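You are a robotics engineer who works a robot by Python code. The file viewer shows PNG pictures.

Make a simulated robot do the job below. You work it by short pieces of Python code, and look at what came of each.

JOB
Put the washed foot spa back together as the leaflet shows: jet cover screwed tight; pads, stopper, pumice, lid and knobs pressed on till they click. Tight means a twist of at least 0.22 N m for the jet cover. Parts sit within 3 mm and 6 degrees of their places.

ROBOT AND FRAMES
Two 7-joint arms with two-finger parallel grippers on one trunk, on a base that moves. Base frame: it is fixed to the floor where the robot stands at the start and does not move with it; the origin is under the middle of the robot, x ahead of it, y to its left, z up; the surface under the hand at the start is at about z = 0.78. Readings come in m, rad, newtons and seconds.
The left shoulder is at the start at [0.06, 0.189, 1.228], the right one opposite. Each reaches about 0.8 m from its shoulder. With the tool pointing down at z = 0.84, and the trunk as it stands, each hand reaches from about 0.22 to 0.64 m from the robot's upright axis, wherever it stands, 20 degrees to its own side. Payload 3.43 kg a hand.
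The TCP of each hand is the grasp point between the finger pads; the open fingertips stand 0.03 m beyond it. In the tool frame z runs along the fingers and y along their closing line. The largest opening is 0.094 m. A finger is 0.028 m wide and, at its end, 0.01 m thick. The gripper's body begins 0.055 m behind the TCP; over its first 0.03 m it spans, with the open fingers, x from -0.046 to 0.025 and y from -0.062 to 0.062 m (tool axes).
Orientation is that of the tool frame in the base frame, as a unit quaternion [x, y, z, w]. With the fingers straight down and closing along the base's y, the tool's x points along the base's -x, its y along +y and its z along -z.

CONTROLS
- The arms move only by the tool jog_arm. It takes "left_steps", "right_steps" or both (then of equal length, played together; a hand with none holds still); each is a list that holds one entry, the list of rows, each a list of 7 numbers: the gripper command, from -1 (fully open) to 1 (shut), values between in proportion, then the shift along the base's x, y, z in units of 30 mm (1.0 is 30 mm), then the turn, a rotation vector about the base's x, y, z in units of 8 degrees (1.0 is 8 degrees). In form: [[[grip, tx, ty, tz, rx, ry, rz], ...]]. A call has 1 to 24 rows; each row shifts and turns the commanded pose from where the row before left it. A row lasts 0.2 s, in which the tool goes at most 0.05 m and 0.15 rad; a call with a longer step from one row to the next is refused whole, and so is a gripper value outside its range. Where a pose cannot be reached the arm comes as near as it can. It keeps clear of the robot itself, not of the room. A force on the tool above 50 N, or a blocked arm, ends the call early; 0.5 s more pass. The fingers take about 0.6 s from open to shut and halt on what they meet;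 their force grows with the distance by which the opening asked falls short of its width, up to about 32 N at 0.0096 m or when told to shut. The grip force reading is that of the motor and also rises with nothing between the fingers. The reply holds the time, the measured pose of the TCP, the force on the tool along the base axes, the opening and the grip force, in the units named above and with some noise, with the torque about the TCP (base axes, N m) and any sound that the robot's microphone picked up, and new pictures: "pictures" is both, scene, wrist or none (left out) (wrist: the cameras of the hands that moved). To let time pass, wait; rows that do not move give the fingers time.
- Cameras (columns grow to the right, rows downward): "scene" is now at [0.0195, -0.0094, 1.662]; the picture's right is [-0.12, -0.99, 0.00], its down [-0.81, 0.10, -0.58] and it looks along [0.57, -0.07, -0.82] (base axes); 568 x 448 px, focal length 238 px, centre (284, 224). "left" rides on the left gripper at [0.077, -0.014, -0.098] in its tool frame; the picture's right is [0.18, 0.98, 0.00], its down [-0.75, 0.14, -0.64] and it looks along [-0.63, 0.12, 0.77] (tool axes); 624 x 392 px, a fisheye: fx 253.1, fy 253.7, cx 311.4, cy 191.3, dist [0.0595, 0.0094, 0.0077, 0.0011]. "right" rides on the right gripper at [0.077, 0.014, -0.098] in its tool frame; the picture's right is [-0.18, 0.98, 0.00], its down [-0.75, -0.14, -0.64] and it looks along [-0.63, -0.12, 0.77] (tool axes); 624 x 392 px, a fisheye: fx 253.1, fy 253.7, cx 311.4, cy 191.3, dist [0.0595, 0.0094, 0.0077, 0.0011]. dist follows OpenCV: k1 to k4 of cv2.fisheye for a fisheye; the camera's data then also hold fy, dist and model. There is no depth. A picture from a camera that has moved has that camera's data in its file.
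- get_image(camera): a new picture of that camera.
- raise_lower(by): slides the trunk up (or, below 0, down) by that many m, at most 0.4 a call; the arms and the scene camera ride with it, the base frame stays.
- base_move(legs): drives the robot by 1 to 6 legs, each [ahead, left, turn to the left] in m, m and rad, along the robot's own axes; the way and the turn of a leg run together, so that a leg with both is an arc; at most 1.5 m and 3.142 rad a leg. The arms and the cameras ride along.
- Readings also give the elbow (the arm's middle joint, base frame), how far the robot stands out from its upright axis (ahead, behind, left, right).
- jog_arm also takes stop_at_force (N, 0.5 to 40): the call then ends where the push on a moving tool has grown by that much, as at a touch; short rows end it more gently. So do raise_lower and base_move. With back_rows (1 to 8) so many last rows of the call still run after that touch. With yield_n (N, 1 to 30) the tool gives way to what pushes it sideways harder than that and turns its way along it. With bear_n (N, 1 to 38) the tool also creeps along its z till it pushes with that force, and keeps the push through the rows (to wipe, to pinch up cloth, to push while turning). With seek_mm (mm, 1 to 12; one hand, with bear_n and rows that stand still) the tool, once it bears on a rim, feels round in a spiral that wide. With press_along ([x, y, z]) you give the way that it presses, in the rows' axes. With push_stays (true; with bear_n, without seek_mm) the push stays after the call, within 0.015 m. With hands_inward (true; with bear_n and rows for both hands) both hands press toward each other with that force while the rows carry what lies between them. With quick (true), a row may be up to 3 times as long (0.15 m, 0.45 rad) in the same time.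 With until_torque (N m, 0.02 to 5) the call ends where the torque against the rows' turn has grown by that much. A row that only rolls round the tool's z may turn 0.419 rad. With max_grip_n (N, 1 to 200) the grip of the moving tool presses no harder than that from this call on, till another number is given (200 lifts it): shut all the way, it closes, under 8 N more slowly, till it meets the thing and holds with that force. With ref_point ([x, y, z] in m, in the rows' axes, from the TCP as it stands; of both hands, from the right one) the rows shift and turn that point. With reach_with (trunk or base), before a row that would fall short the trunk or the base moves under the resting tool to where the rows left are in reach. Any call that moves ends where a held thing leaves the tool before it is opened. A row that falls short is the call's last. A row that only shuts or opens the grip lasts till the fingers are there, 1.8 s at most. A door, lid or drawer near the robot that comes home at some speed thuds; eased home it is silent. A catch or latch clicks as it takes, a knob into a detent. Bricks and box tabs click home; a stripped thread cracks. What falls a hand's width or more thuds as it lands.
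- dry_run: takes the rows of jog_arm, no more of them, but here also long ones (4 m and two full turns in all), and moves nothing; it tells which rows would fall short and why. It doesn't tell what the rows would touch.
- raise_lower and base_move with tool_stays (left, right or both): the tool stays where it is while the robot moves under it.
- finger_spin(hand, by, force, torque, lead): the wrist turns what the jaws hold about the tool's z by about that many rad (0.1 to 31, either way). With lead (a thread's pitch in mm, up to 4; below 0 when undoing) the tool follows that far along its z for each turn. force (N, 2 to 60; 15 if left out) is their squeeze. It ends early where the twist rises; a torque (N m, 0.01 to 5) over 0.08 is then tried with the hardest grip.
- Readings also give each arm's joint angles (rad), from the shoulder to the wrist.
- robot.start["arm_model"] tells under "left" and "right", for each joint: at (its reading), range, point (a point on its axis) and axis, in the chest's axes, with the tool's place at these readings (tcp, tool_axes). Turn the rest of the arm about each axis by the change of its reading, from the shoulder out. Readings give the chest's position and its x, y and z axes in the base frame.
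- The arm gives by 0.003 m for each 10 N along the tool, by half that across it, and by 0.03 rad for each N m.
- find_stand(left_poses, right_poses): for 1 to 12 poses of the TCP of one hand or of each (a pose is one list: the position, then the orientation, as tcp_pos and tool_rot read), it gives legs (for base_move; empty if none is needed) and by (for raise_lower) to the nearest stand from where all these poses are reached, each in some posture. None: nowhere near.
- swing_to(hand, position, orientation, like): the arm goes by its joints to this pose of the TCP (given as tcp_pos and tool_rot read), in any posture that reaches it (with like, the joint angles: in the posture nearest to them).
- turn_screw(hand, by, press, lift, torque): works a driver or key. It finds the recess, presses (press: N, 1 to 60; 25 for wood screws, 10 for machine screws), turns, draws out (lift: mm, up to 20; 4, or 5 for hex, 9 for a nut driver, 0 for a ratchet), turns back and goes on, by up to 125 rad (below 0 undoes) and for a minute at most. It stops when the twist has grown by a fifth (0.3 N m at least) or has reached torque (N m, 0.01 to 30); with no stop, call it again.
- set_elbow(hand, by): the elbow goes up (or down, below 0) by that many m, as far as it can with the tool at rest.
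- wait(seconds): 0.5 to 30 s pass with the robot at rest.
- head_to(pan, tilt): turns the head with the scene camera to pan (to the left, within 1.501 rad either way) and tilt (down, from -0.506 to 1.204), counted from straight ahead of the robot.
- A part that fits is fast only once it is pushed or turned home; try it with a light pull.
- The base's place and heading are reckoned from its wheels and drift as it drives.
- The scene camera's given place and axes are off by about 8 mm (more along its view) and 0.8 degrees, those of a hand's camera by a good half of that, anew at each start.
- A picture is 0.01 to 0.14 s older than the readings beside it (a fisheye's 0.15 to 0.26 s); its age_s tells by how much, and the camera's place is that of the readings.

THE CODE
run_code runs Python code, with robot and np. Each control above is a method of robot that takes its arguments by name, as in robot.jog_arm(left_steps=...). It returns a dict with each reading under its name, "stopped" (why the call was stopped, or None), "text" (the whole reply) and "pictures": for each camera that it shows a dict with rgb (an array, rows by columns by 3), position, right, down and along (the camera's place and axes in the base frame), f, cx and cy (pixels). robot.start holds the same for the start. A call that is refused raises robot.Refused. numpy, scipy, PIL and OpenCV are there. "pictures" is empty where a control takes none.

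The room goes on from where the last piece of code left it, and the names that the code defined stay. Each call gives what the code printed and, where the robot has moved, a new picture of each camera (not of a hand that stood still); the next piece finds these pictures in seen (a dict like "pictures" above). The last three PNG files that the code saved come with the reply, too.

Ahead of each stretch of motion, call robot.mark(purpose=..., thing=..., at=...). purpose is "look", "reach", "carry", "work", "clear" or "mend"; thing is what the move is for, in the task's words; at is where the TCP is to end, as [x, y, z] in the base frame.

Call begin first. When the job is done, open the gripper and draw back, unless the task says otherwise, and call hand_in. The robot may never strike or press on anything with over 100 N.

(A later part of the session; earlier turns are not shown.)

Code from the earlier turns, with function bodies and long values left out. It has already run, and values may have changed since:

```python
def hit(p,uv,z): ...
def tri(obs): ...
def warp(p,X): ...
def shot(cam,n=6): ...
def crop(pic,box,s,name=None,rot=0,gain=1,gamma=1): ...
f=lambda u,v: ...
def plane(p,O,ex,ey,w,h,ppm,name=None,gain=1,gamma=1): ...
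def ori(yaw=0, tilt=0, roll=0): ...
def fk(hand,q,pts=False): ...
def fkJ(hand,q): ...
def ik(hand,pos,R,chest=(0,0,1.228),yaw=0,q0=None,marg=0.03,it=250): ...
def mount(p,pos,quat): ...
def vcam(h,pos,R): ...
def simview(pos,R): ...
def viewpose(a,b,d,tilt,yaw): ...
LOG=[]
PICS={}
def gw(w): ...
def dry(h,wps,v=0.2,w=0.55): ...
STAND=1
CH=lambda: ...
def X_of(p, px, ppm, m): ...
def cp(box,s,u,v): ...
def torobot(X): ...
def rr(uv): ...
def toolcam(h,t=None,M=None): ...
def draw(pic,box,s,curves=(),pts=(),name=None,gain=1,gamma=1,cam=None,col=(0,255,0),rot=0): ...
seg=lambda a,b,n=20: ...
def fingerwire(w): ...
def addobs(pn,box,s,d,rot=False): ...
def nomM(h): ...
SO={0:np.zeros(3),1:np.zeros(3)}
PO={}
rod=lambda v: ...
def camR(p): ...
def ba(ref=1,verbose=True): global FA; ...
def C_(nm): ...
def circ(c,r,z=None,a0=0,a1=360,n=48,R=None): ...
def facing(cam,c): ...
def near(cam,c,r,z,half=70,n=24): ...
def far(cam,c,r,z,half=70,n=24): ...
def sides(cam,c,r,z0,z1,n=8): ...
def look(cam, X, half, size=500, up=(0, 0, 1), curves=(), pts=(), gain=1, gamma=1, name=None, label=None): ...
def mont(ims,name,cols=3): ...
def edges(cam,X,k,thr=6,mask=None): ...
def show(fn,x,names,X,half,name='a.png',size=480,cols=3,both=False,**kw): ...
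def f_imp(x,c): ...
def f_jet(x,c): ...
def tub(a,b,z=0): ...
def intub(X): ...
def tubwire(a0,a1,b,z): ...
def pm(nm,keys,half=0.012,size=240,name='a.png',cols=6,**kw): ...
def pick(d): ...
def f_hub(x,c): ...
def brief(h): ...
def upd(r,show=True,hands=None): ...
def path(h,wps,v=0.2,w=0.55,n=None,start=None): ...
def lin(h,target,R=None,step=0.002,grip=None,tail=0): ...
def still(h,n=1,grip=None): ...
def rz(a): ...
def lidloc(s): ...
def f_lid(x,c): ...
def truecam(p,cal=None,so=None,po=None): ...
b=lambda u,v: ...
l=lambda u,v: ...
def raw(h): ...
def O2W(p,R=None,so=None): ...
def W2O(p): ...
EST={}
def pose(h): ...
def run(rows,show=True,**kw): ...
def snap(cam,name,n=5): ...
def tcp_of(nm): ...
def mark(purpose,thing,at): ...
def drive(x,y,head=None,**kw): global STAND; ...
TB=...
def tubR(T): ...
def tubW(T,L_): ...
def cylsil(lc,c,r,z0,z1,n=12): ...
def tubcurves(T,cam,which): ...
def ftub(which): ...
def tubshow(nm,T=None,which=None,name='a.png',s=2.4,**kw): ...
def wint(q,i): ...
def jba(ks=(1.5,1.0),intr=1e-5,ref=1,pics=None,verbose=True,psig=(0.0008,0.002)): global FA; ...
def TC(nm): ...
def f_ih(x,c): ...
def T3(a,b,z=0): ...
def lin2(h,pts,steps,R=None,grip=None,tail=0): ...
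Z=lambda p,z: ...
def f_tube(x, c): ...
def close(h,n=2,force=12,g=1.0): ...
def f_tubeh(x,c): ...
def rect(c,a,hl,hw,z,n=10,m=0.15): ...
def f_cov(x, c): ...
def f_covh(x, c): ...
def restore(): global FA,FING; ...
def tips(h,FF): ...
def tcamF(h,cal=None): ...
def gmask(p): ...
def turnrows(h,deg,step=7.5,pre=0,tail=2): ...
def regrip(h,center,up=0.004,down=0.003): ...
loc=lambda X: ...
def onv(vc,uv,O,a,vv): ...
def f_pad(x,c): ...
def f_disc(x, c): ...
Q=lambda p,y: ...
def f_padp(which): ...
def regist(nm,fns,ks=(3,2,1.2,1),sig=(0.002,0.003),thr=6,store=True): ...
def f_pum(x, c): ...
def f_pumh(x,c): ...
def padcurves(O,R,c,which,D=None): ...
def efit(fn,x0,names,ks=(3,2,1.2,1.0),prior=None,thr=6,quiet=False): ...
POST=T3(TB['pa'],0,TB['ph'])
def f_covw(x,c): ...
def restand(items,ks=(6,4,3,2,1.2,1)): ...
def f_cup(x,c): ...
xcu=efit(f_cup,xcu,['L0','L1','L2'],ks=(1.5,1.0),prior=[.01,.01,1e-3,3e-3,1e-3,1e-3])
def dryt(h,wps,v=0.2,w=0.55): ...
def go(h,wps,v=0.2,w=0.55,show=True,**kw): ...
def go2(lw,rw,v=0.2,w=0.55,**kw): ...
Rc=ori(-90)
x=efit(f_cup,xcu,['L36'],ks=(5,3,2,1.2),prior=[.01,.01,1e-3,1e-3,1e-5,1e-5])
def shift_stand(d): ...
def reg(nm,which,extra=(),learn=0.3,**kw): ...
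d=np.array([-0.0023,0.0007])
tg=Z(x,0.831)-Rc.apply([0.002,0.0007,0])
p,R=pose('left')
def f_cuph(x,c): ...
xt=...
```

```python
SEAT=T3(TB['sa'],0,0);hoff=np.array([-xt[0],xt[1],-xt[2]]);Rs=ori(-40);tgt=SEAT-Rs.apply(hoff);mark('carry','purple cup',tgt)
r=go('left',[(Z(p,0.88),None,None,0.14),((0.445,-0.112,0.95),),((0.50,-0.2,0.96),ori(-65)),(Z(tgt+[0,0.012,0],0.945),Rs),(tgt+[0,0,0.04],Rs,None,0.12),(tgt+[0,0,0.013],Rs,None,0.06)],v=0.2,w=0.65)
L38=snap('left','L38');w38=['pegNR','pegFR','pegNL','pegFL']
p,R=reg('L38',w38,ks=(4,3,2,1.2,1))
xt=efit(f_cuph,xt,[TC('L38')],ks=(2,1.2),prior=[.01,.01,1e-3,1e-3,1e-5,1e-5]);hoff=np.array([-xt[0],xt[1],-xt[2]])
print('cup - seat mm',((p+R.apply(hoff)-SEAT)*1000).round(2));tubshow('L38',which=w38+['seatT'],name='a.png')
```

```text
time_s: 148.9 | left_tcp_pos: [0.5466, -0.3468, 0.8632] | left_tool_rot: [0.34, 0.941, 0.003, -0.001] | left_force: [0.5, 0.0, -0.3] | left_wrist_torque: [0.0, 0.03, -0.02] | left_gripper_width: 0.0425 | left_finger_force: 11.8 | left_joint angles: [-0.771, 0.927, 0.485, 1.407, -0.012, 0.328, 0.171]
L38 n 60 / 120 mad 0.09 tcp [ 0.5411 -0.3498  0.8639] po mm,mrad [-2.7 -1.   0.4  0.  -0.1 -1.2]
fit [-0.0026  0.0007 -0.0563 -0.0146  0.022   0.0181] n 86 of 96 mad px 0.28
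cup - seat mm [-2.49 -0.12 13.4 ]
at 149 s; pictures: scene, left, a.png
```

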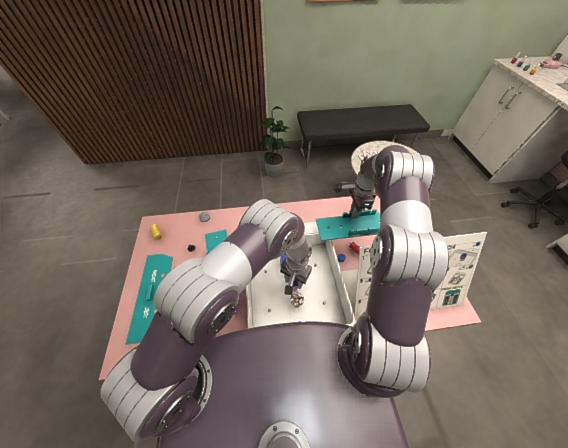

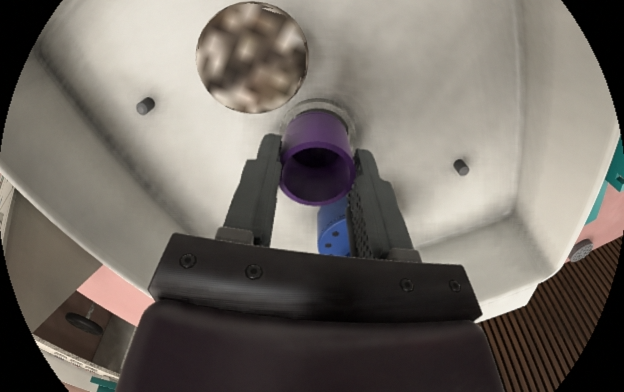

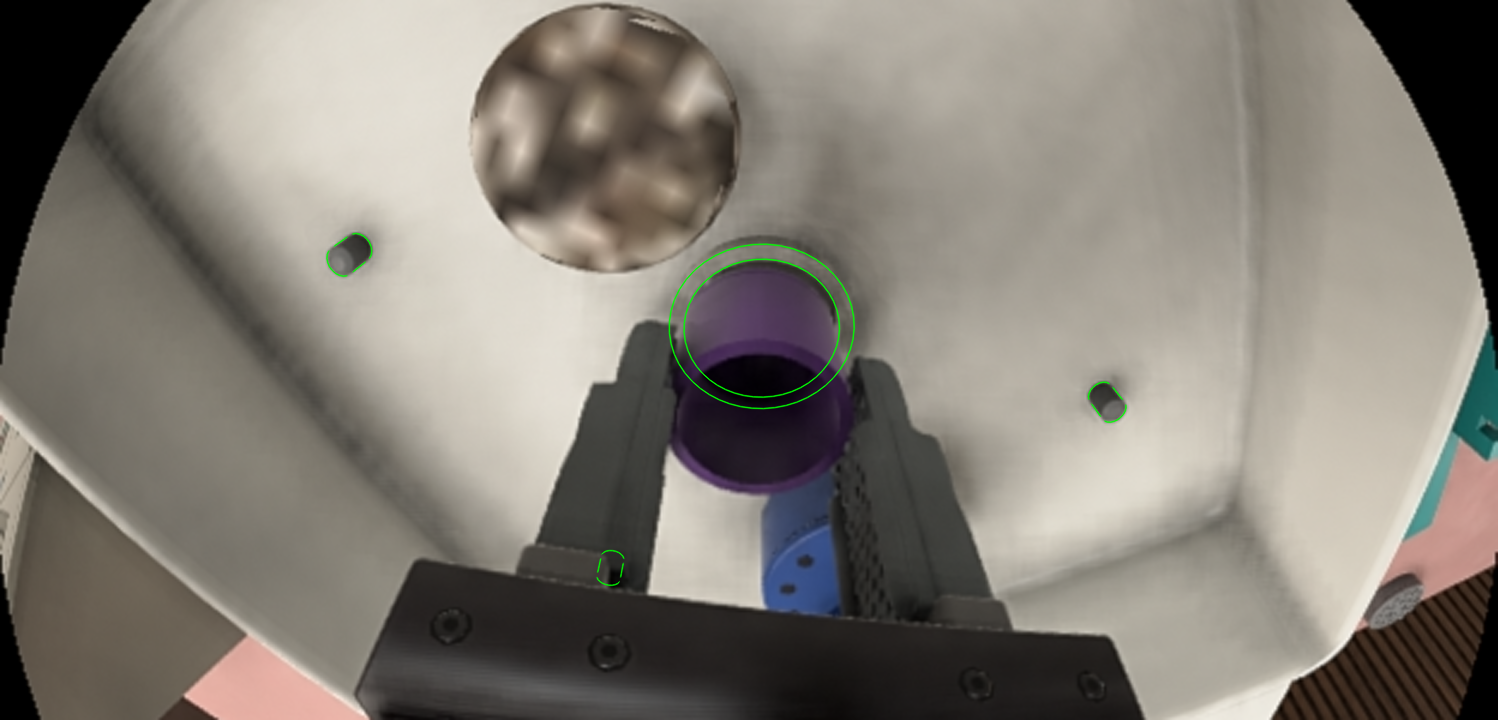

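```python
def f_seatN(x,c): return [near(c,SEAT,TB['sri'],SEAT[2]+TB['sh'],45),near(c,SEAT,TB['sro'],SEAT[2]+TB['sh'],50)]
p,R=reg('L38',w38,extra=[(f_seatN,None)],ks=(1.5,1),learn=0)
xt=efit(f_cuph,[-0.0024,0.0007,-0.0547,-0.0149,0.0215,0.0181],[TC('L38')],ks=(2,1.2),prior=[.01,.01,1e-3,1e-3,5e-4,1e-5]);hoff=np.array([-xt[0],xt[1],0.055])
print('cup - seat mm',((p+R.apply(hoff)-SEAT)*1000).round(2))
tgt=SEAT-R.apply(hoff)
r=run({'left':lin2('left',[tgt+[0,0,0.011],tgt+[0,0,-0.0005]],[0.0015,0.0015],tail=2)},stop_at_force=4)
L39=snap('left','L39');p,R=reg('L39',w38,extra=[(f_seatN,None)],ks=(3,2,1.2,1));print('cup - seat mm',((p+R.apply(hoff)-SEAT)*1000).round(2))
show(None,None,['L39'],SEAT+[0,0,0.015],0.045,'a.png',gain=1.3,size=600)
```

```text
L38 n 105 / 168 mad 0.11 tcp [ 0.5411 -0.3497  0.8638] po mm,mrad [-1.9 -0.7  0.3 -0.1 -0.2 -1.1]
fit [-0.0027  0.0007 -0.0545 -0.0144  0.0214  0.0181] n 88 of 96 mad px 0.09
cup - seat mm [-2.6  -0.04 14.62]
time_s: 150.5 | left_tcp_pos: [0.5474, -0.3477, 0.8581] | left_tool_rot: [0.34, 0.941, 0.003, -0.001] | left_force: [-0.1, 0.8, 0.1] | left_wrist_torque: [-0.01, -0.01, 0.0] | left_gripper_width: 0.0425 | left_finger_force: 12.1 | left_joint angles: [-0.766, 0.944, 0.482, 1.391, -0.012, 0.328, 0.164] | stopped in row 5 (left hand): the force on the tool changed by as much as was asked; the commanded pose now lies on the row's line, as far along as the tool got
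STOPPED stopped in row 5 (left hand): the force on the tool changed by as much as was asked; the commanded pose now lies on the row's line, as far along as the tool got
L39 n 107 / 168 mad 0.1 tcp [ 0.5446 -0.3496  0.8583] po mm,mrad [ 0.3  0.7  0.1  0.2 -0.6 -0.6]
cup - seat mm [0.87 0.1  9.08]
at 151 s; pictures: scene, left, a.png
```

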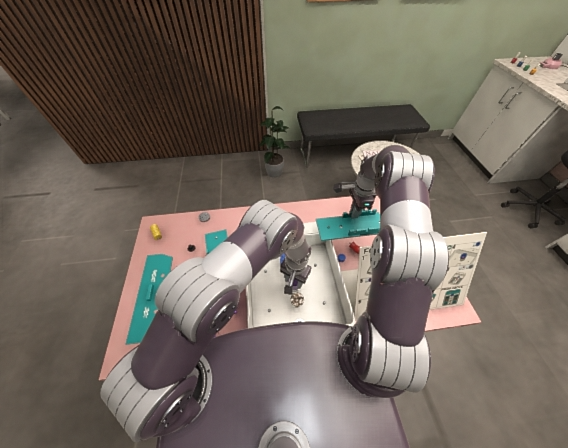

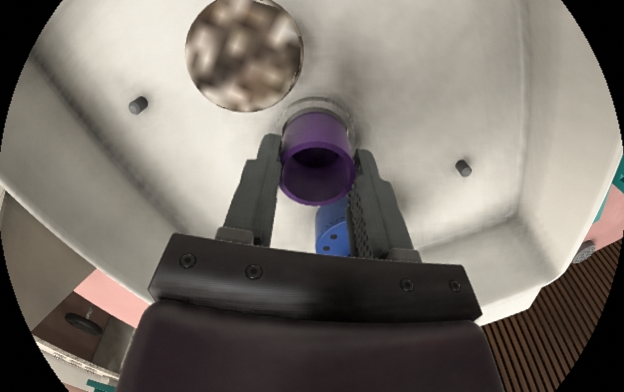

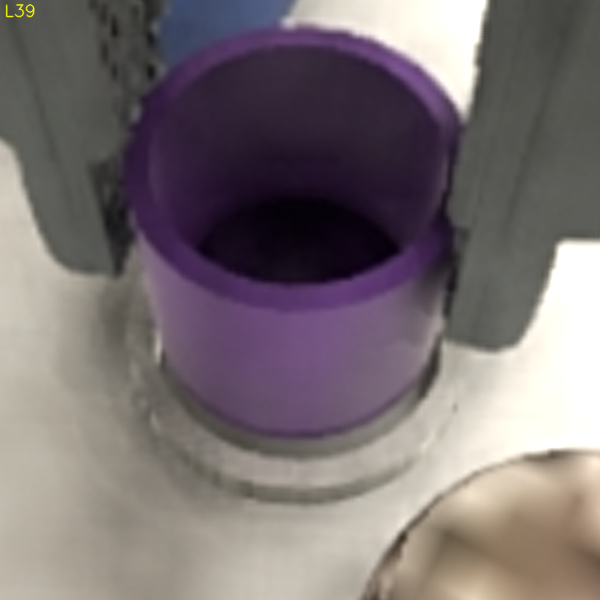

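```python
tgt=SEAT-R.apply(hoff)+[-0.0002,0.0002,0]
r=run({'left':lin2('left',[Z(tgt,p[2]),tgt+[0,0,-0.0005]],[0.0006,0.0013],tail=2)},stop_at_force=4)
L40=snap('left','L40');p,R=reg('L40',w38,extra=[(f_seatN,None)],ks=(3,2,1.2,1));print('cup - seat mm',((p+R.apply(hoff)-SEAT)*1000).round(2))
show(None,None,['L40'],SEAT+[0,0,0.015],0.045,'a.png',gain=1.3,size=600)
```

```text
time_s: 151.9 | left_tcp_pos: [0.5486, -0.3474, 0.858] | left_tool_rot: [0.34, 0.941, 0.003, -0.001] | left_force: [0.1, -0.6, 0.1] | left_wrist_torque: [-0.02, 0.02, 0.01] | left_gripper_width: 0.0425 | left_finger_force: 11.7 | left_joint angles: [-0.766, 0.942, 0.483, 1.393, -0.014, 0.326, 0.166] | stopped in row 5 (left hand): the force on the tool changed by as much as was asked; the commanded pose now lies on the row's line, as far along as the tool got
STOPPED stopped in row 5 (left hand): the force on the tool changed by as much as was asked; the commanded pose now lies on the row's line, as far along as the tool got
L40 n 107 / 168 mad 0.1 tcp [ 0.5444 -0.3482  0.8582] po mm,mrad [-1.3  0.6 -0.7  0.3 -0.2 -0.2]
cup - seat mm [0.71 1.46 8.99]
at 152 s; pictures: scene, a.png
```

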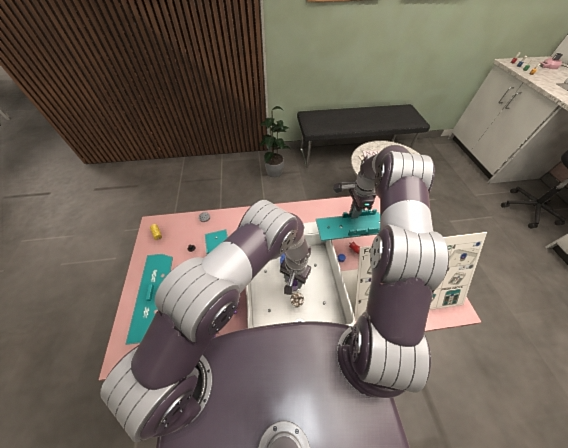

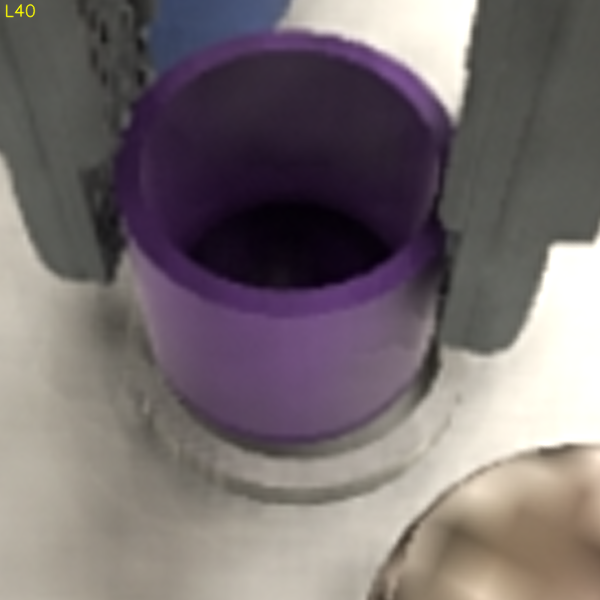

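```python
tgt=SEAT-R.apply(hoff)
r=run({'left':lin2('left',[Z(tgt,p[2]+0.0003)],[0.001],tail=1)})
L41=snap('left','L41');p,R=reg('L41',w38,extra=[(f_seatN,None)],ks=(3,2,1.2,1));print('cup - seat mm',((p+R.apply(hoff)-SEAT)*1000).round(2))
r=run({'left':still('left',6)},bear_n=6,seek_mm=3)
L42=snap('left','L42');p,R=reg('L42',w38,extra=[(f_seatN,None)],ks=(3,2,1.2,1))
xt=efit(f_cuph,xt,[TC('L42')],ks=(2,1.2),prior=[.01,.01,1e-3,1e-3,1e-5,1e-5])
print('cup - seat mm',((p+R.apply(hoff)-SEAT)*1000).round(2))
show(None,None,['L41','L42'],SEAT+[0,0,0.015],0.045,'a.png',gain=1.3,size=600)
```

```text
time_s: 152.6 | left_tcp_pos: [0.5466, -0.3468, 0.858] | left_tool_rot: [0.34, 0.94, 0.004, -0.003] | left_force: [0.9, 0.8, -0.3] | left_wrist_torque: [0.06, 0.01, -0.02] | left_gripper_width: 0.0425 | left_finger_force: 12.0 | left_joint angles: [-0.771, 0.944, 0.483, 1.391, -0.019, 0.328, 0.176]
L41 n 104 / 168 mad 0.12 tcp [ 0.5429 -0.35    0.8581] po mm,mrad [-0.  -1.  -0.2  0.  -0.2 -0.4]
cup - seat mm [-0.86 -0.18  8.86]
time_s: 161.3 | left_tcp_pos: [0.5457, -0.3469, 0.8509] | left_tool_rot: [0.327, 0.945, 0.002, 0.0] | left_force: [1.6, 2.2, 0.4] | left_mean force: [0.03, 1.12, 5.11] | left_wrist_torque: [0.11, -0.04, 0.03] | left_gripper_width: 0.0423 | left_finger_force: 12.5 | left_joint angles: [-0.77, 0.963, 0.489, 1.379, -0.01, 0.311, 0.195] | the left tool went since the first touch: [-0.0007, 0.0005, -0.0043] | stopped in row 6 (left hand): it sank and bears again, or is held from two sides; the commanded pose is now the measured one
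STOPPED stopped in row 6 (left hand): it sank and bears again, or is held from two sides; the commanded pose is now the measured one
L42 n 106 / 168 mad 0.11 tcp [ 0.542  -0.3496  0.8499] po mm,mrad [-0.6 -0.3 -0.9  0.2 -2.6  0. ]
fit [-0.0031  0.0007 -0.055  -0.0136  0.0214  0.0181] n 75 of 96 mad px 0.11
cup - seat mm [-1.6  -0.18  0.7 ]
at 161 s; pictures: scene, left, a.png
```

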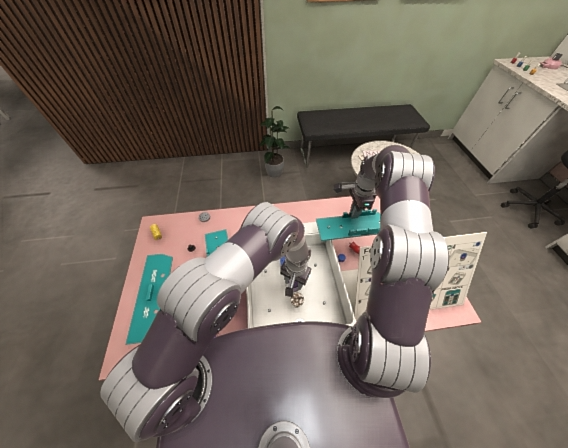

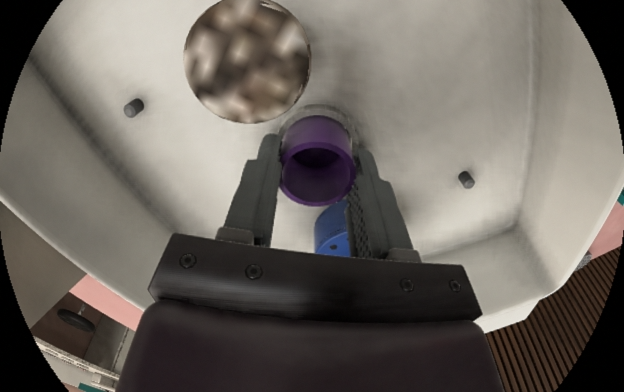

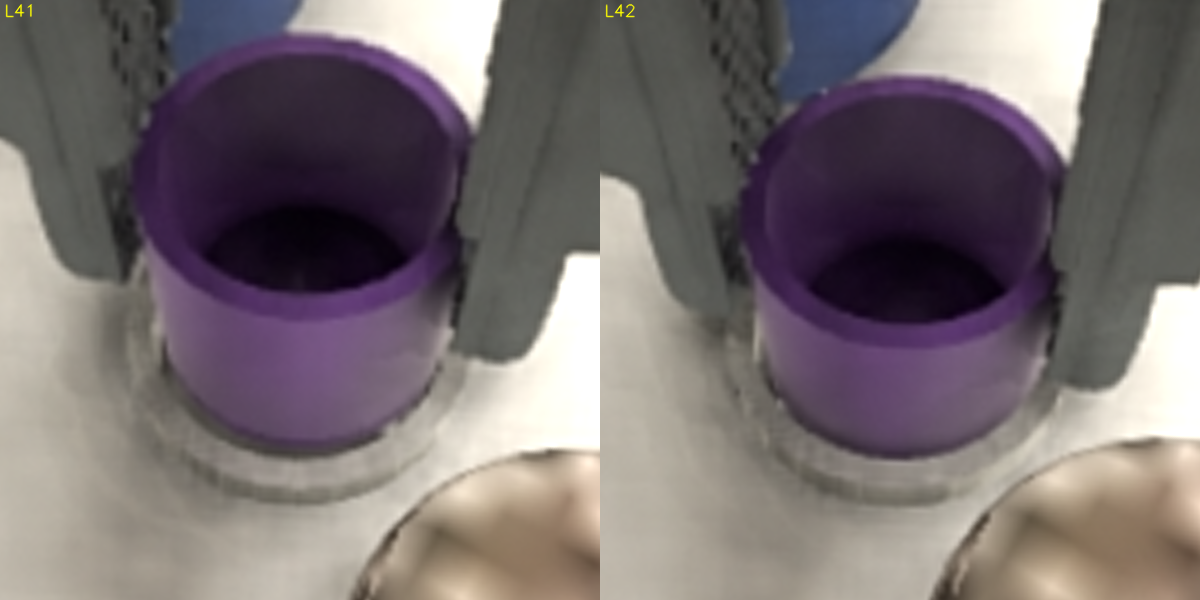

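```python
def f_stop(x,c): # x,y,z0,zf0,zf1,zt,rp,rf,rs
    el=np.arctan2(np.linalg.norm(c['position'][:2]-x[:2]),c['position'][2]-x[3])
    out=[far(c,x,x[8],x[5],80,14)]
    if c['name'] in STV: out+=[near(c,x,x[6],x[2],45,10)]+sides(c,x,x[8],x[5]-0.009,x[5]-0.002,5)
    f=facing(c,x)
    return out+[circ(x,x[7],x[3],f+s*40,f+s*85,8) for s in(-1,1)]+[circ(x,x[7],x[4],f+s*95,f+s*125,8) for s in(-1,1)]
STV=['L2','L3','L4','L36']
STV=['L2','L3','L4']
xs=efit(f_stop,[0.797,0.036,0.7775,0.786,0.790,0.808,0.0095,0.0165,0.0075],STV,ks=(2,1.5,1),prior=[.01,.01]+[2e-3]*4+[1e-3]*3)
show(f_stop,xs,STV,Z(xs,0.792),0.03,'b.png',gain=2)
p,R=pose('left');Rk=ori(-100);tg=Z(xs,0.8255)-Rk.apply([0.002,0.0007,0])
wp=[(Z(p,0.885),None,None,0.12),(Z(p+[0.01,0.025,0],0.94),None,gw(0.036)),(Z(tg-[0.03,0.05,0],0.93),Rk),(Z(tg,0.865),Rk,None,0.12)]
print(dryt('left',wp+[(tg,)]))
```

```text
fit [0.7975 0.0351 0.7759 0.7835 0.7868 0.8046 0.0087 0.0165 0.0077] n 198 of 198 mad px 0.1
every row is in reach
at 161 s; pictures: scene, b.png
```

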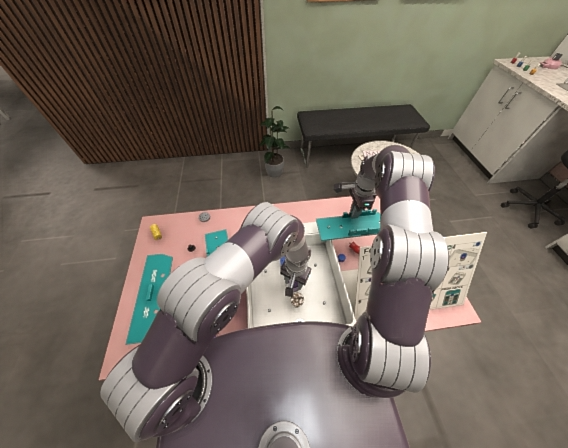

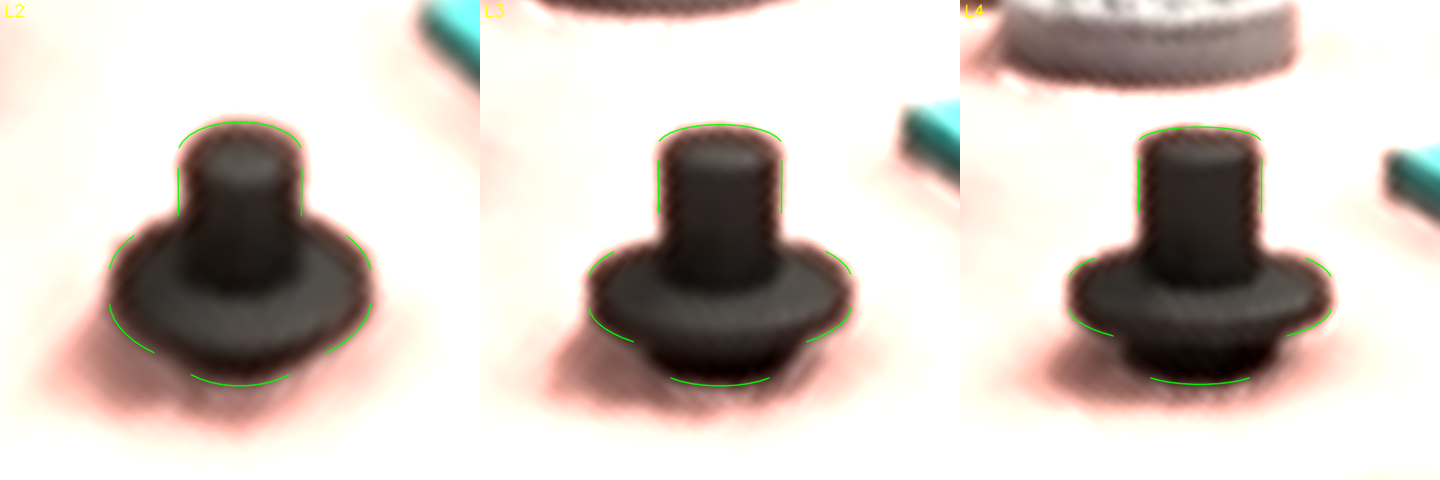

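```python
run({'left':still('left',2,gw(0.057))},show=False)
mark('reach','stopper',Z(xs,0.824))
r=go('left',wp,v=0.2,w=0.65)
L43=snap('left','L43');S43=snap('scene','S43')
def f_stoph(x,c):
    f=facing(c,x);return [near(c,x,x[7],x[3],85),far(c,x,x[8],x[5],60,10)]+[circ(x,x[7],x[4],f+s*95,f+s*135,8) for s in(-1,1)]
x=efit(f_stoph,xs,['L43'],ks=(5,3,2,1.2),prior=[.01,.01]+[1e-5]*4+[1e-3]*3);show(f_stoph,x,['L43'],Z(xs,0.792),0.035,'a.png',gain=1.5,both=True);print(pose('left')[0])
```

```text
time_s: 166.8 | left_tcp_pos: [0.798, 0.0372, 0.8623] | left_tool_rot: [0.764, 0.645, -0.002, -0.001] | left_force: [0.1, 0.1, -0.2] | left_wrist_torque: [0.02, -0.02, -0.02] | left_gripper_width: 0.0359 | left_finger_force: 0.0 | left_joint angles: [0.23, 1.321, 0.197, 0.857, 0.003, 0.764, -1.89]
fit [0.7984 0.0328 0.7759 0.7835 0.7868 0.8046 0.0087 0.0169 0.0076] n 50 of 50 mad px 0.17
[0.7964 0.0336 0.8628]
at 167 s; pictures: scene, left, a.png
```

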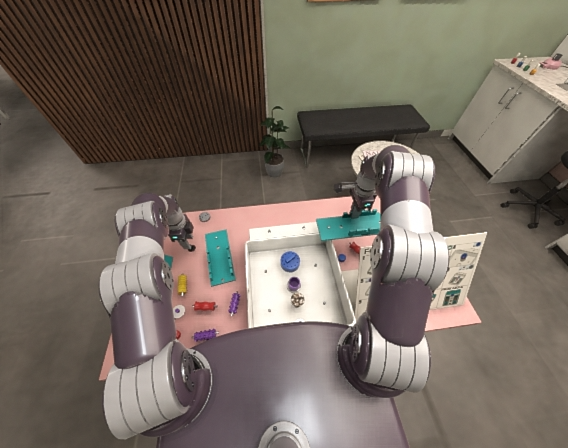

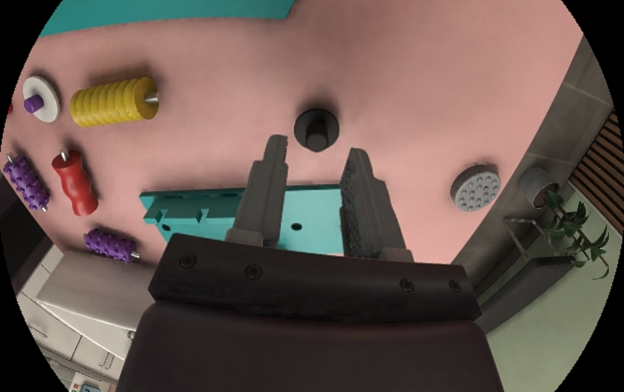

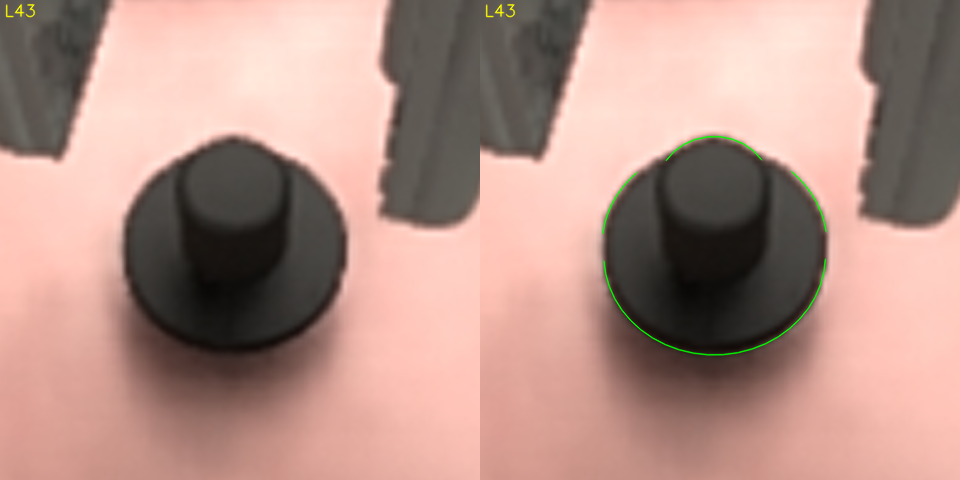

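```python
tg=Z(x,0.8248)-Rk.apply([0.002,0.0007,0])
r=go('left',[(Z(tg,0.838),Rk),(tg,Rk,None,0.035)],v=0.07)
L44=snap('left','L44');p,R=pose('left')
xt=efit(f_stoph,np.r_[-0.002,0.0007,x[2:6]-p[2],x[6:]],[TC('L44')],ks=(4,3,2,1.2),prior=[.01,.01]+[1e-5]*4+[1e-3]*3)
d=R.apply([0,xt[1]-0.0008,0])/0.03
r=run({'left':[[1.0,d[0],d[1],0,0,0,0]]+still('left',1,1.0)},max_grip_n=7)
r=run({'left':still('left',2,1.0)},max_grip_n=200)
L45=snap('left','L45');p,R=pose('left')
def f_stoph(x,c): return [near(c,x,x[7],x[3],60),far(c,x,x[8],x[5],45,10),near(c,x,x[8],x[5],50,10)]
xt=efit(f_stoph,np.r_[xt[0],0.0008,xt[2:]],[TC('L45')],ks=(3,2,1.2),prior=[.01,.01]+[1e-3]*4+[1e-5]*3,thr=3)
show(f_stoph,xt,[TC('L45')],[0,0,-0.03],0.03,'a.png',gain=2,size=600,both=True);print(p)
```

```text
time_s: 168.5 | left_tcp_pos: [0.7974, 0.0342, 0.8267] | left_tool_rot: [0.764, 0.645, -0.002, -0.001] | left_force: [0.0, -1.0, 0.1] | left_wrist_torque: [0.03, 0.0, -0.02] | left_gripper_width: 0.0359 | left_finger_force: 0.1 | left_joint angles: [0.223, 1.443, 0.173, 0.766, 0.003, 0.757, -1.883]
fit [-0.0044  0.001  -0.0509 -0.0433 -0.04   -0.0222  0.0087  0.0168  0.0075] n 49 of 50 mad px 0.11
time_s: 170.4 | left_tcp_pos: [0.7989, 0.0324, 0.8268] | left_tool_rot: [0.764, 0.645, -0.002, -0.001] | left_force: [0.0, 0.9, 1.2] | left_wrist_torque: [0.05, 0.0, 0.0] | left_gripper_width: 0.0151 | left_finger_force: 8.5 | left_joint angles: [0.222, 1.452, 0.168, 0.757, 0.002, 0.764, -1.88]
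time_s: 171.2 | left_tcp_pos: [0.7986, 0.0326, 0.8267] | left_tool_rot: [0.764, 0.645, -0.001, 0.001] | left_force: [-0.1, -0.6, 1.0] | left_mean force: [0.21, -0.04, 0.61] | left_wrist_torque: [-0.02, 0.06, 0.0] | left_gripper_width: 0.015 | left_finger_force: 28.6 | left_joint angles: [0.223, 1.445, 0.173, 0.764, 0.003, 0.754, -1.883]
fit [-0.0033  0.001  -0.0509 -0.0432 -0.04   -0.0222  0.0087  0.0168  0.0075] n 30 of 44 mad px 0.11
[0.7966 0.03   0.8267]
at 171 s; pictures: scene, left, a.png
```

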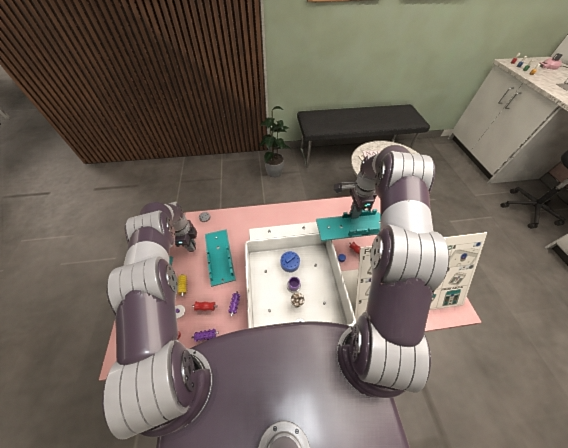

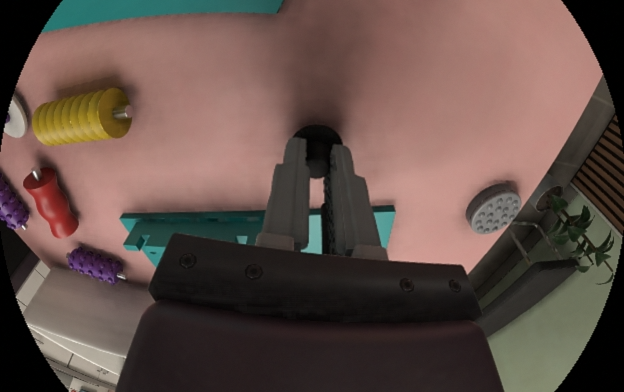

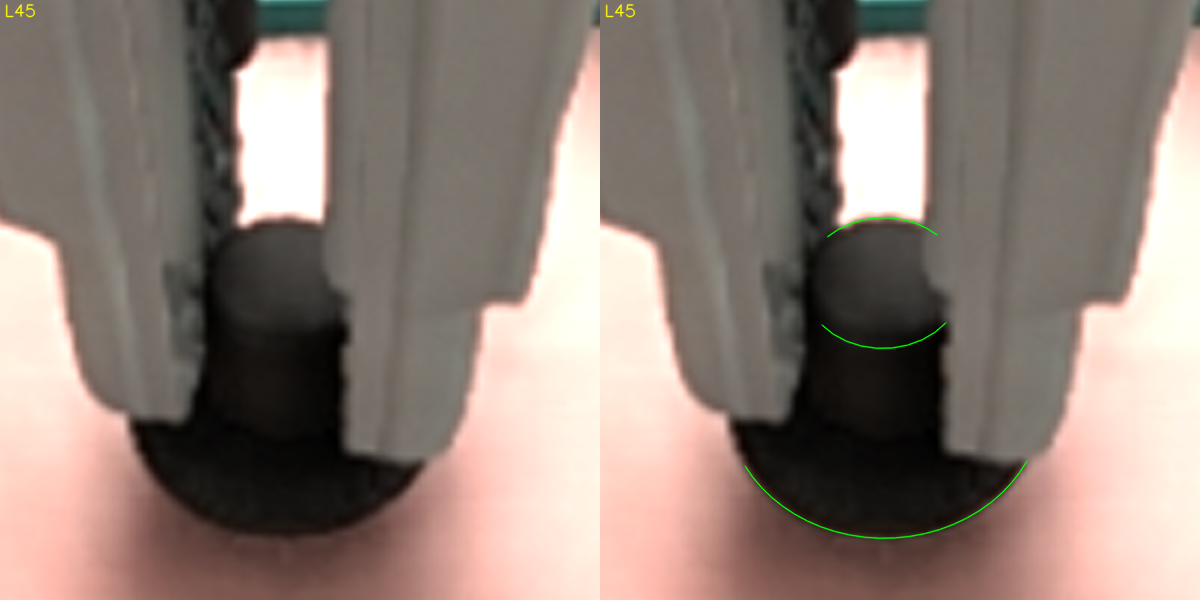

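```python
DR=T3(TB['da'],0,TB['dh']);hoff=np.array([-xt[0],xt[1],-xt[2]]);hfl=-xt[3];Rk=ori(-175);tgt=DR-Rk.apply([hoff[0],hoff[1],hfl]);print(tgt);mark('carry','stopper',tgt)
wp=[(Z(p,0.86),None,None,0.12),((0.75,-0.02,0.95),ori(-105)),((0.50,-0.27,0.955),ori(-165)),(Z(tgt+[0.012,0,0],0.925),Rk),(tgt+[0,0,0.045],Rk,None,0.1),(tgt+[0,0,0.014],Rk,None,0.06)]
print(dryt('left',wp+[(tgt,)]))
r=go('left',wp,v=0.22,w=0.65)
L46=snap('left','L46');w46=['pegNR','pegNL']
tubshow('L46',which=w46+['drain'],name='a.png')
```

```text
[ 0.3999 -0.3346  0.8473]
every row is in reach
time_s: 176.1 | left_tcp_pos: [0.4049, -0.3345, 0.8606] | left_tool_rot: [0.999, 0.045, -0.001, 0.001] | left_force: [0.5, -0.3, 0.1] | left_wrist_torque: [0.0, -0.04, -0.01] | left_gripper_width: 0.015 | left_finger_force: 29.3 | left_joint angles: [-1.077, 0.723, 0.71, 1.649, -0.017, 0.056, -1.876]
at 176 s; pictures: scene, left, a.png
```

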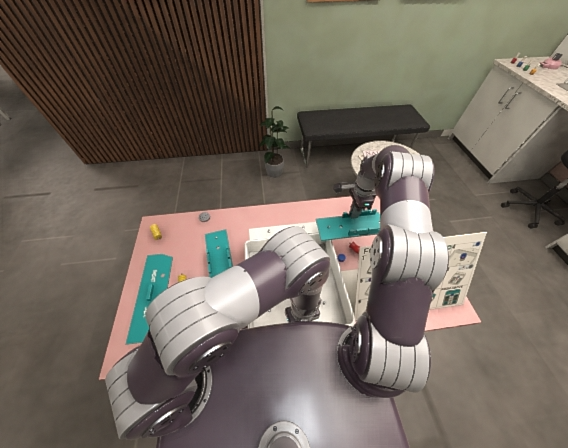

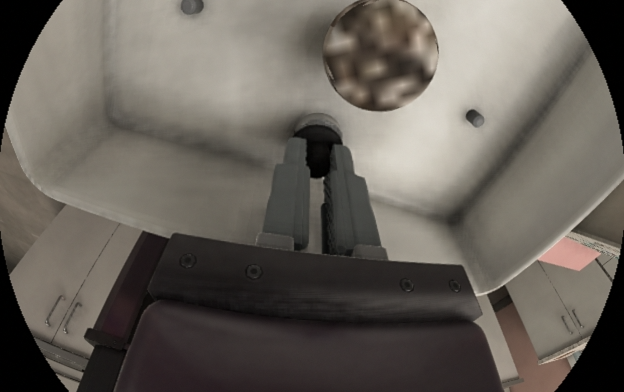

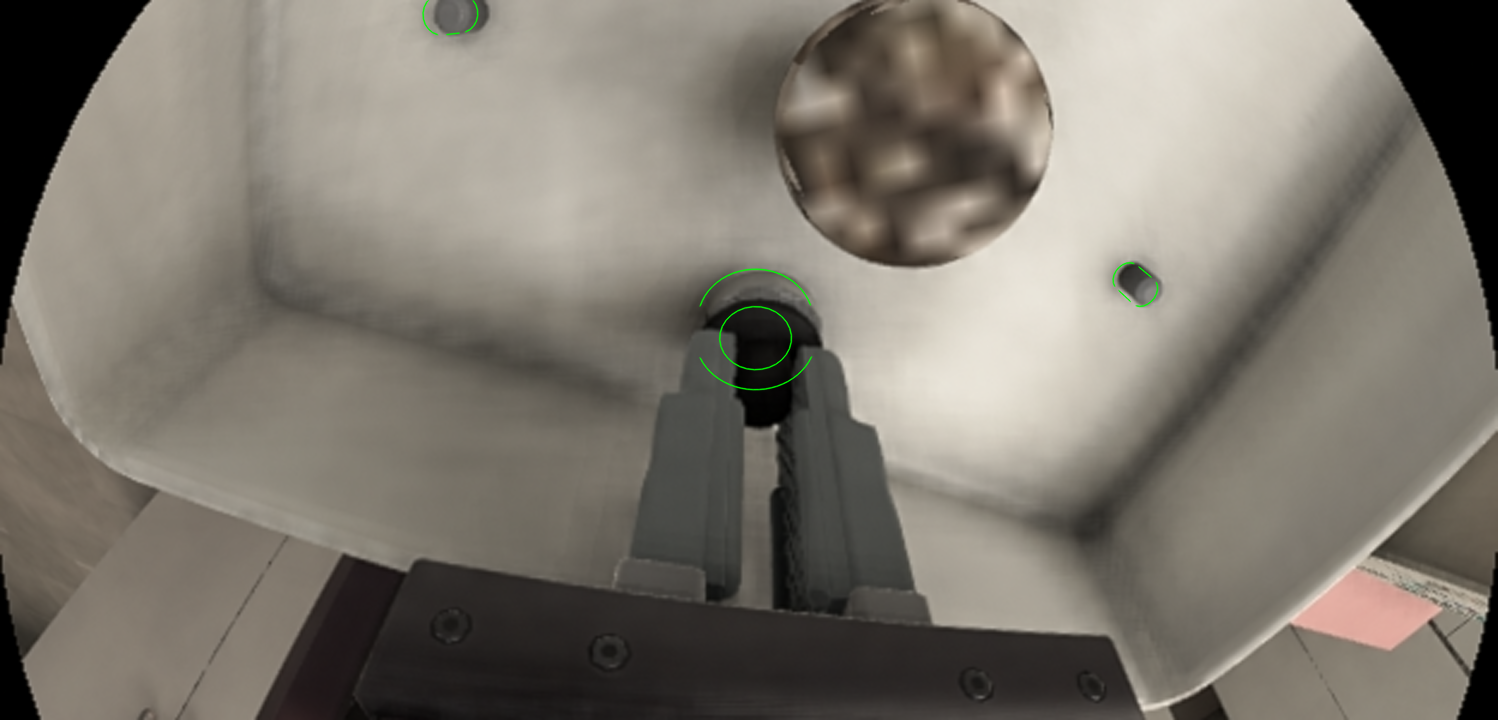

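```python
def f_pumw(x,c): return [far(c,x,x[4]-0.0004,x[3]-0.0004,88,30),near(c,x,x[4],x[2],88,30)]
xpw=efit(f_pumw,[POST[0],POST[1],POST[2]+0.0103,POST[2]+0.020,0.0236],['L38','L39','L40','L41','L42'],ks=(2,1.2),prior=[.002,.002,1e-3,1e-3,1e-3]);print((xpw[:2]-POST[:2])*1000)
def f_drN(x,c): return [near(c,DR,TB['dro'],TB['zf'],55)]
ex46=[(f_pumw,xpw),(f_drN,None)]
p,R=reg('L46',w46,extra=ex46,ks=(4,3,2,1.2,1))
xt=efit(f_stoph,xt,[TC('L46')],ks=(2,1.2),prior=[.01,.01]+[1e-5]*4+[1e-5]*3,thr=3);hoff=np.array([-xt[0],xt[1],-xt[2]])
print('plug - drain mm',((p+R.apply(hoff)-DR)*1000).round(2))
draw(L46,(150,0,520,200),4,tubcurves(TB,C_('L46'),w46)+[X for f,a in ex46 for X in f(a,C_('L46'))],cam=C_('L46'),name='a.png',gain=1.3)
```

```text
fit [ 0.4725 -0.3411  0.8457  0.853   0.0241] n 248 of 300 mad px 0.23
[-0.0856  0.014 ]
L46 n 119 / 144 mad 0.18 tcp [ 0.4014 -0.3321  0.8613] po mm,mrad [-0.8  3.1  0.8 -3.4 -3.2 -1.3]
fit [-0.0033  0.001  -0.0509 -0.0432 -0.04   -0.0222  0.0087  0.0168  0.0075] n 31 of 44 mad px 0.13
plug - drain mm [1.66 2.26 6.24]
at 176 s; pictures: a.png
```

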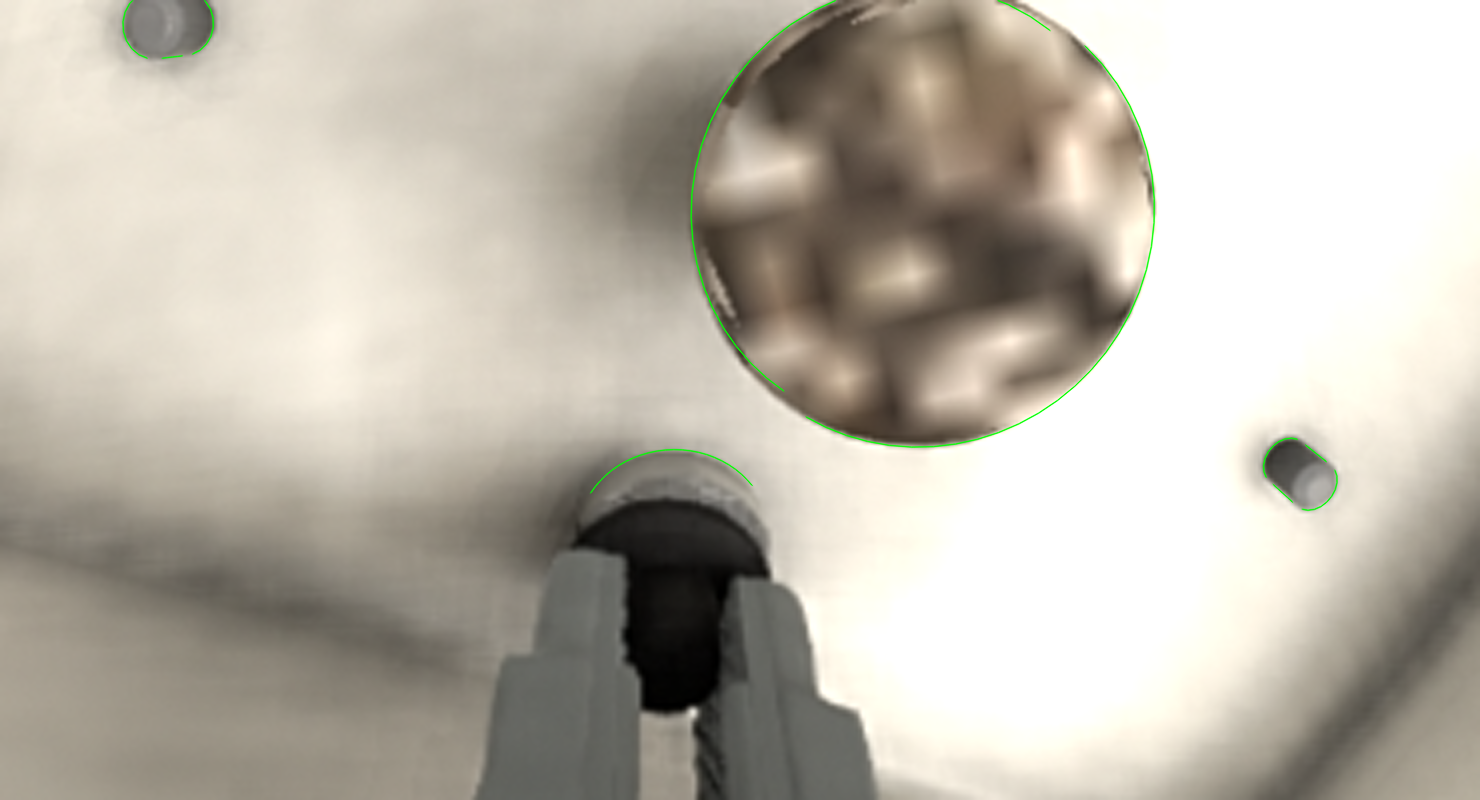

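```python
tgt=DR-R.apply(hoff)
r=run({'left':lin2('left',[tgt+[0,0,0.0028]],[0.002],tail=1)})
L47=snap('left','L47');p,R=reg('L47',w46,extra=ex46,ks=(4,3,2,1.2,1));print('plug - drain mm',((p+R.apply(hoff)-DR)*1000).round(2))
```

```text
time_s: 177.1 | left_tcp_pos: [0.4028, -0.3354, 0.8577] | left_tool_rot: [0.999, 0.045, -0.001, 0.001] | left_force: [-0.2, -0.4, -0.1] | left_wrist_torque: [-0.01, 0.0, 0.0] | left_gripper_width: 0.015 | left_finger_force: 29.5 | left_joint angles: [-1.082, 0.735, 0.709, 1.637, -0.014, 0.056, -1.873]
L47 n 113 / 144 mad 0.19 tcp [ 0.3997 -0.3347  0.8584] po mm,mrad [-0.1  0.6  0.2 -2.  -2.7 -1.6]
plug - drain mm [-0.14 -0.24  3.33]
at 177 s; pictures: scene, left
```

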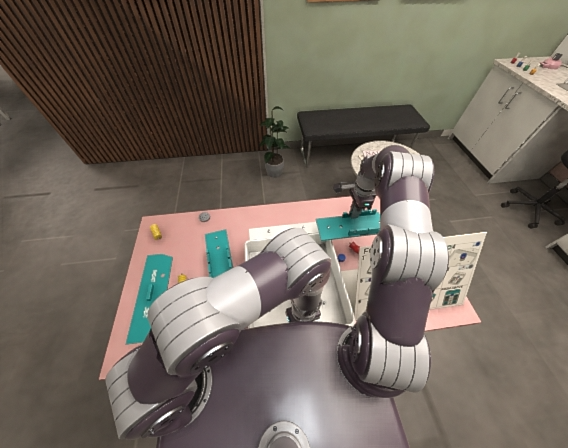

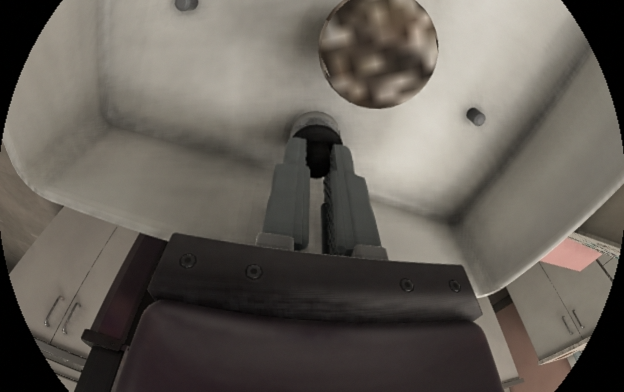

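```python
mark('work','stopper',Z(p,0.847))
r=run({'left':lin2('left',[Z(p,DR[2]+hfl-0.0025)],[0.0012],tail=2)},stop_at_force=7)
L48=snap('left','L48');p,R=reg('L48',w46,extra=ex46,ks=(4,3,2,1.2,1))
xt2=efit(f_stoph,xt,[TC('L48')],ks=(2,1.2),prior=[.001,.001]+[1e-3]*4+[1e-5]*3,thr=3)
print('flange - drain mm',((p+R.apply([hoff[0],hoff[1],hfl])-DR)*1000).round(2))
show(None,None,['L48'],DR,0.035,'a.png',gain=1.5,size=600)
```

```text
time_s: 179.2 | left_tcp_pos: [0.4026, -0.335, 0.8531] | left_tool_rot: [0.999, 0.045, -0.001, 0.001] | left_force: [-0.6, -0.2, -1.0] | left_wrist_torque: [-0.05, 0.09, 0.01] | left_gripper_width: 0.015 | left_finger_force: 29.3 | left_joint angles: [-1.084, 0.752, 0.71, 1.627, -0.005, 0.049, -1.883] | stopped in row 8 (left hand): the force on the tool changed by as much as was asked; the commanded pose now lies on the row's line, as far along as the tool got
STOPPED stopped in row 8 (left hand): the force on the tool changed by as much as was asked; the commanded pose now lies on the row's line, as far along as the tool got
L48 n 114 / 144 mad 0.2 tcp [ 0.3996 -0.3341  0.8526] po mm,mrad [ 1.2  0.7 -0.3 -0.6 -0.4 -2.1]
fit [-0.0032  0.001  -0.0509 -0.0433 -0.04   -0.0222  0.0087  0.0168  0.0075] n 31 of 44 mad px 0.16
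flange - drain mm [-0.24  0.35  5.36]
at 179 s; pictures: scene, left, a.png
```

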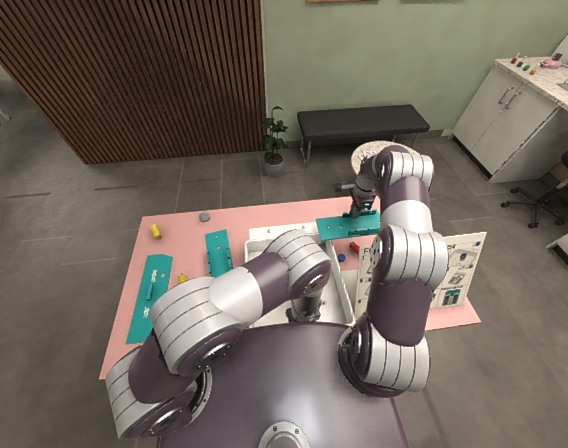

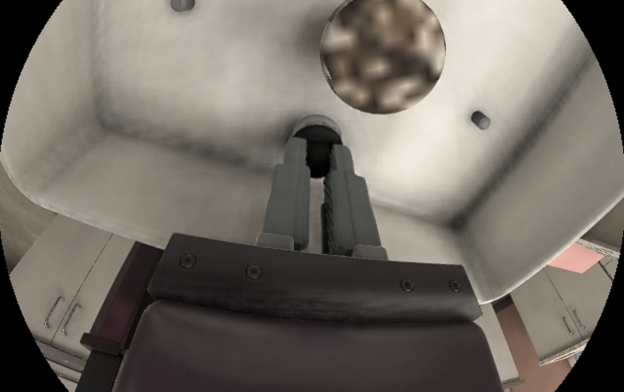

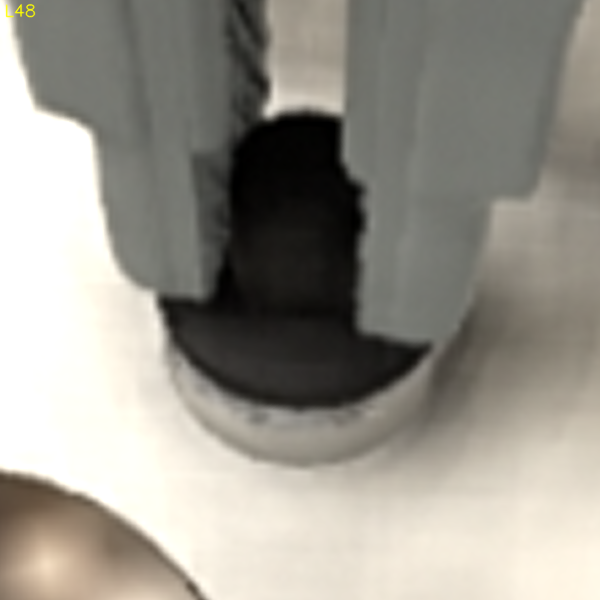

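```python
r=run({'left':lin2('left',[Z(p,DR[2]+hfl-0.004)],[0.001],tail=2)},stop_at_force=16)
L49=snap('left','L49');p,R=reg('L49',w46,extra=ex46,ks=(4,3,2,1.2,1))
xt2=efit(f_stoph,xt,[TC('L49')],ks=(2,1.2),prior=[.001,.001]+[1e-3]*4+[1e-5]*3,thr=3)
print('flange - drain mm',((p+R.apply([hoff[0],hoff[1],hfl])-DR)*1000).round(2))
show(None,None,['L48','L49'],DR,0.035,'a.png',gain=1.5,size=600)
```

```text
time_s: 181.8 | left_tcp_pos: [0.4016, -0.3358, 0.8465] | left_tool_rot: [0.999, 0.045, -0.001, 0.001] | left_force: [-3.9, 0.4, 7.8] | left_mean force: [-3.36, 0.74, 9.32] | left_wrist_torque: [-0.01, 0.13, -0.01] | left_gripper_width: 0.015 | left_finger_force: 28.4 | left_joint angles: [-1.084, 0.775, 0.709, 1.611, 0.0, 0.045, -1.888] | heard: snap
L49 n 113 / 144 mad 0.16 tcp [ 0.3992 -0.3343  0.8468] po mm,mrad [ 0.9  0.4  0.1 -2.  -1.5 -0.3]
fit [-0.0033  0.0009 -0.0509 -0.0433 -0.04   -0.0222  0.0087  0.0168  0.0075] n 30 of 44 mad px 0.1
flange - drain mm [-0.65  0.14 -0.51]
at 182 s; pictures: scene, left, a.png
```

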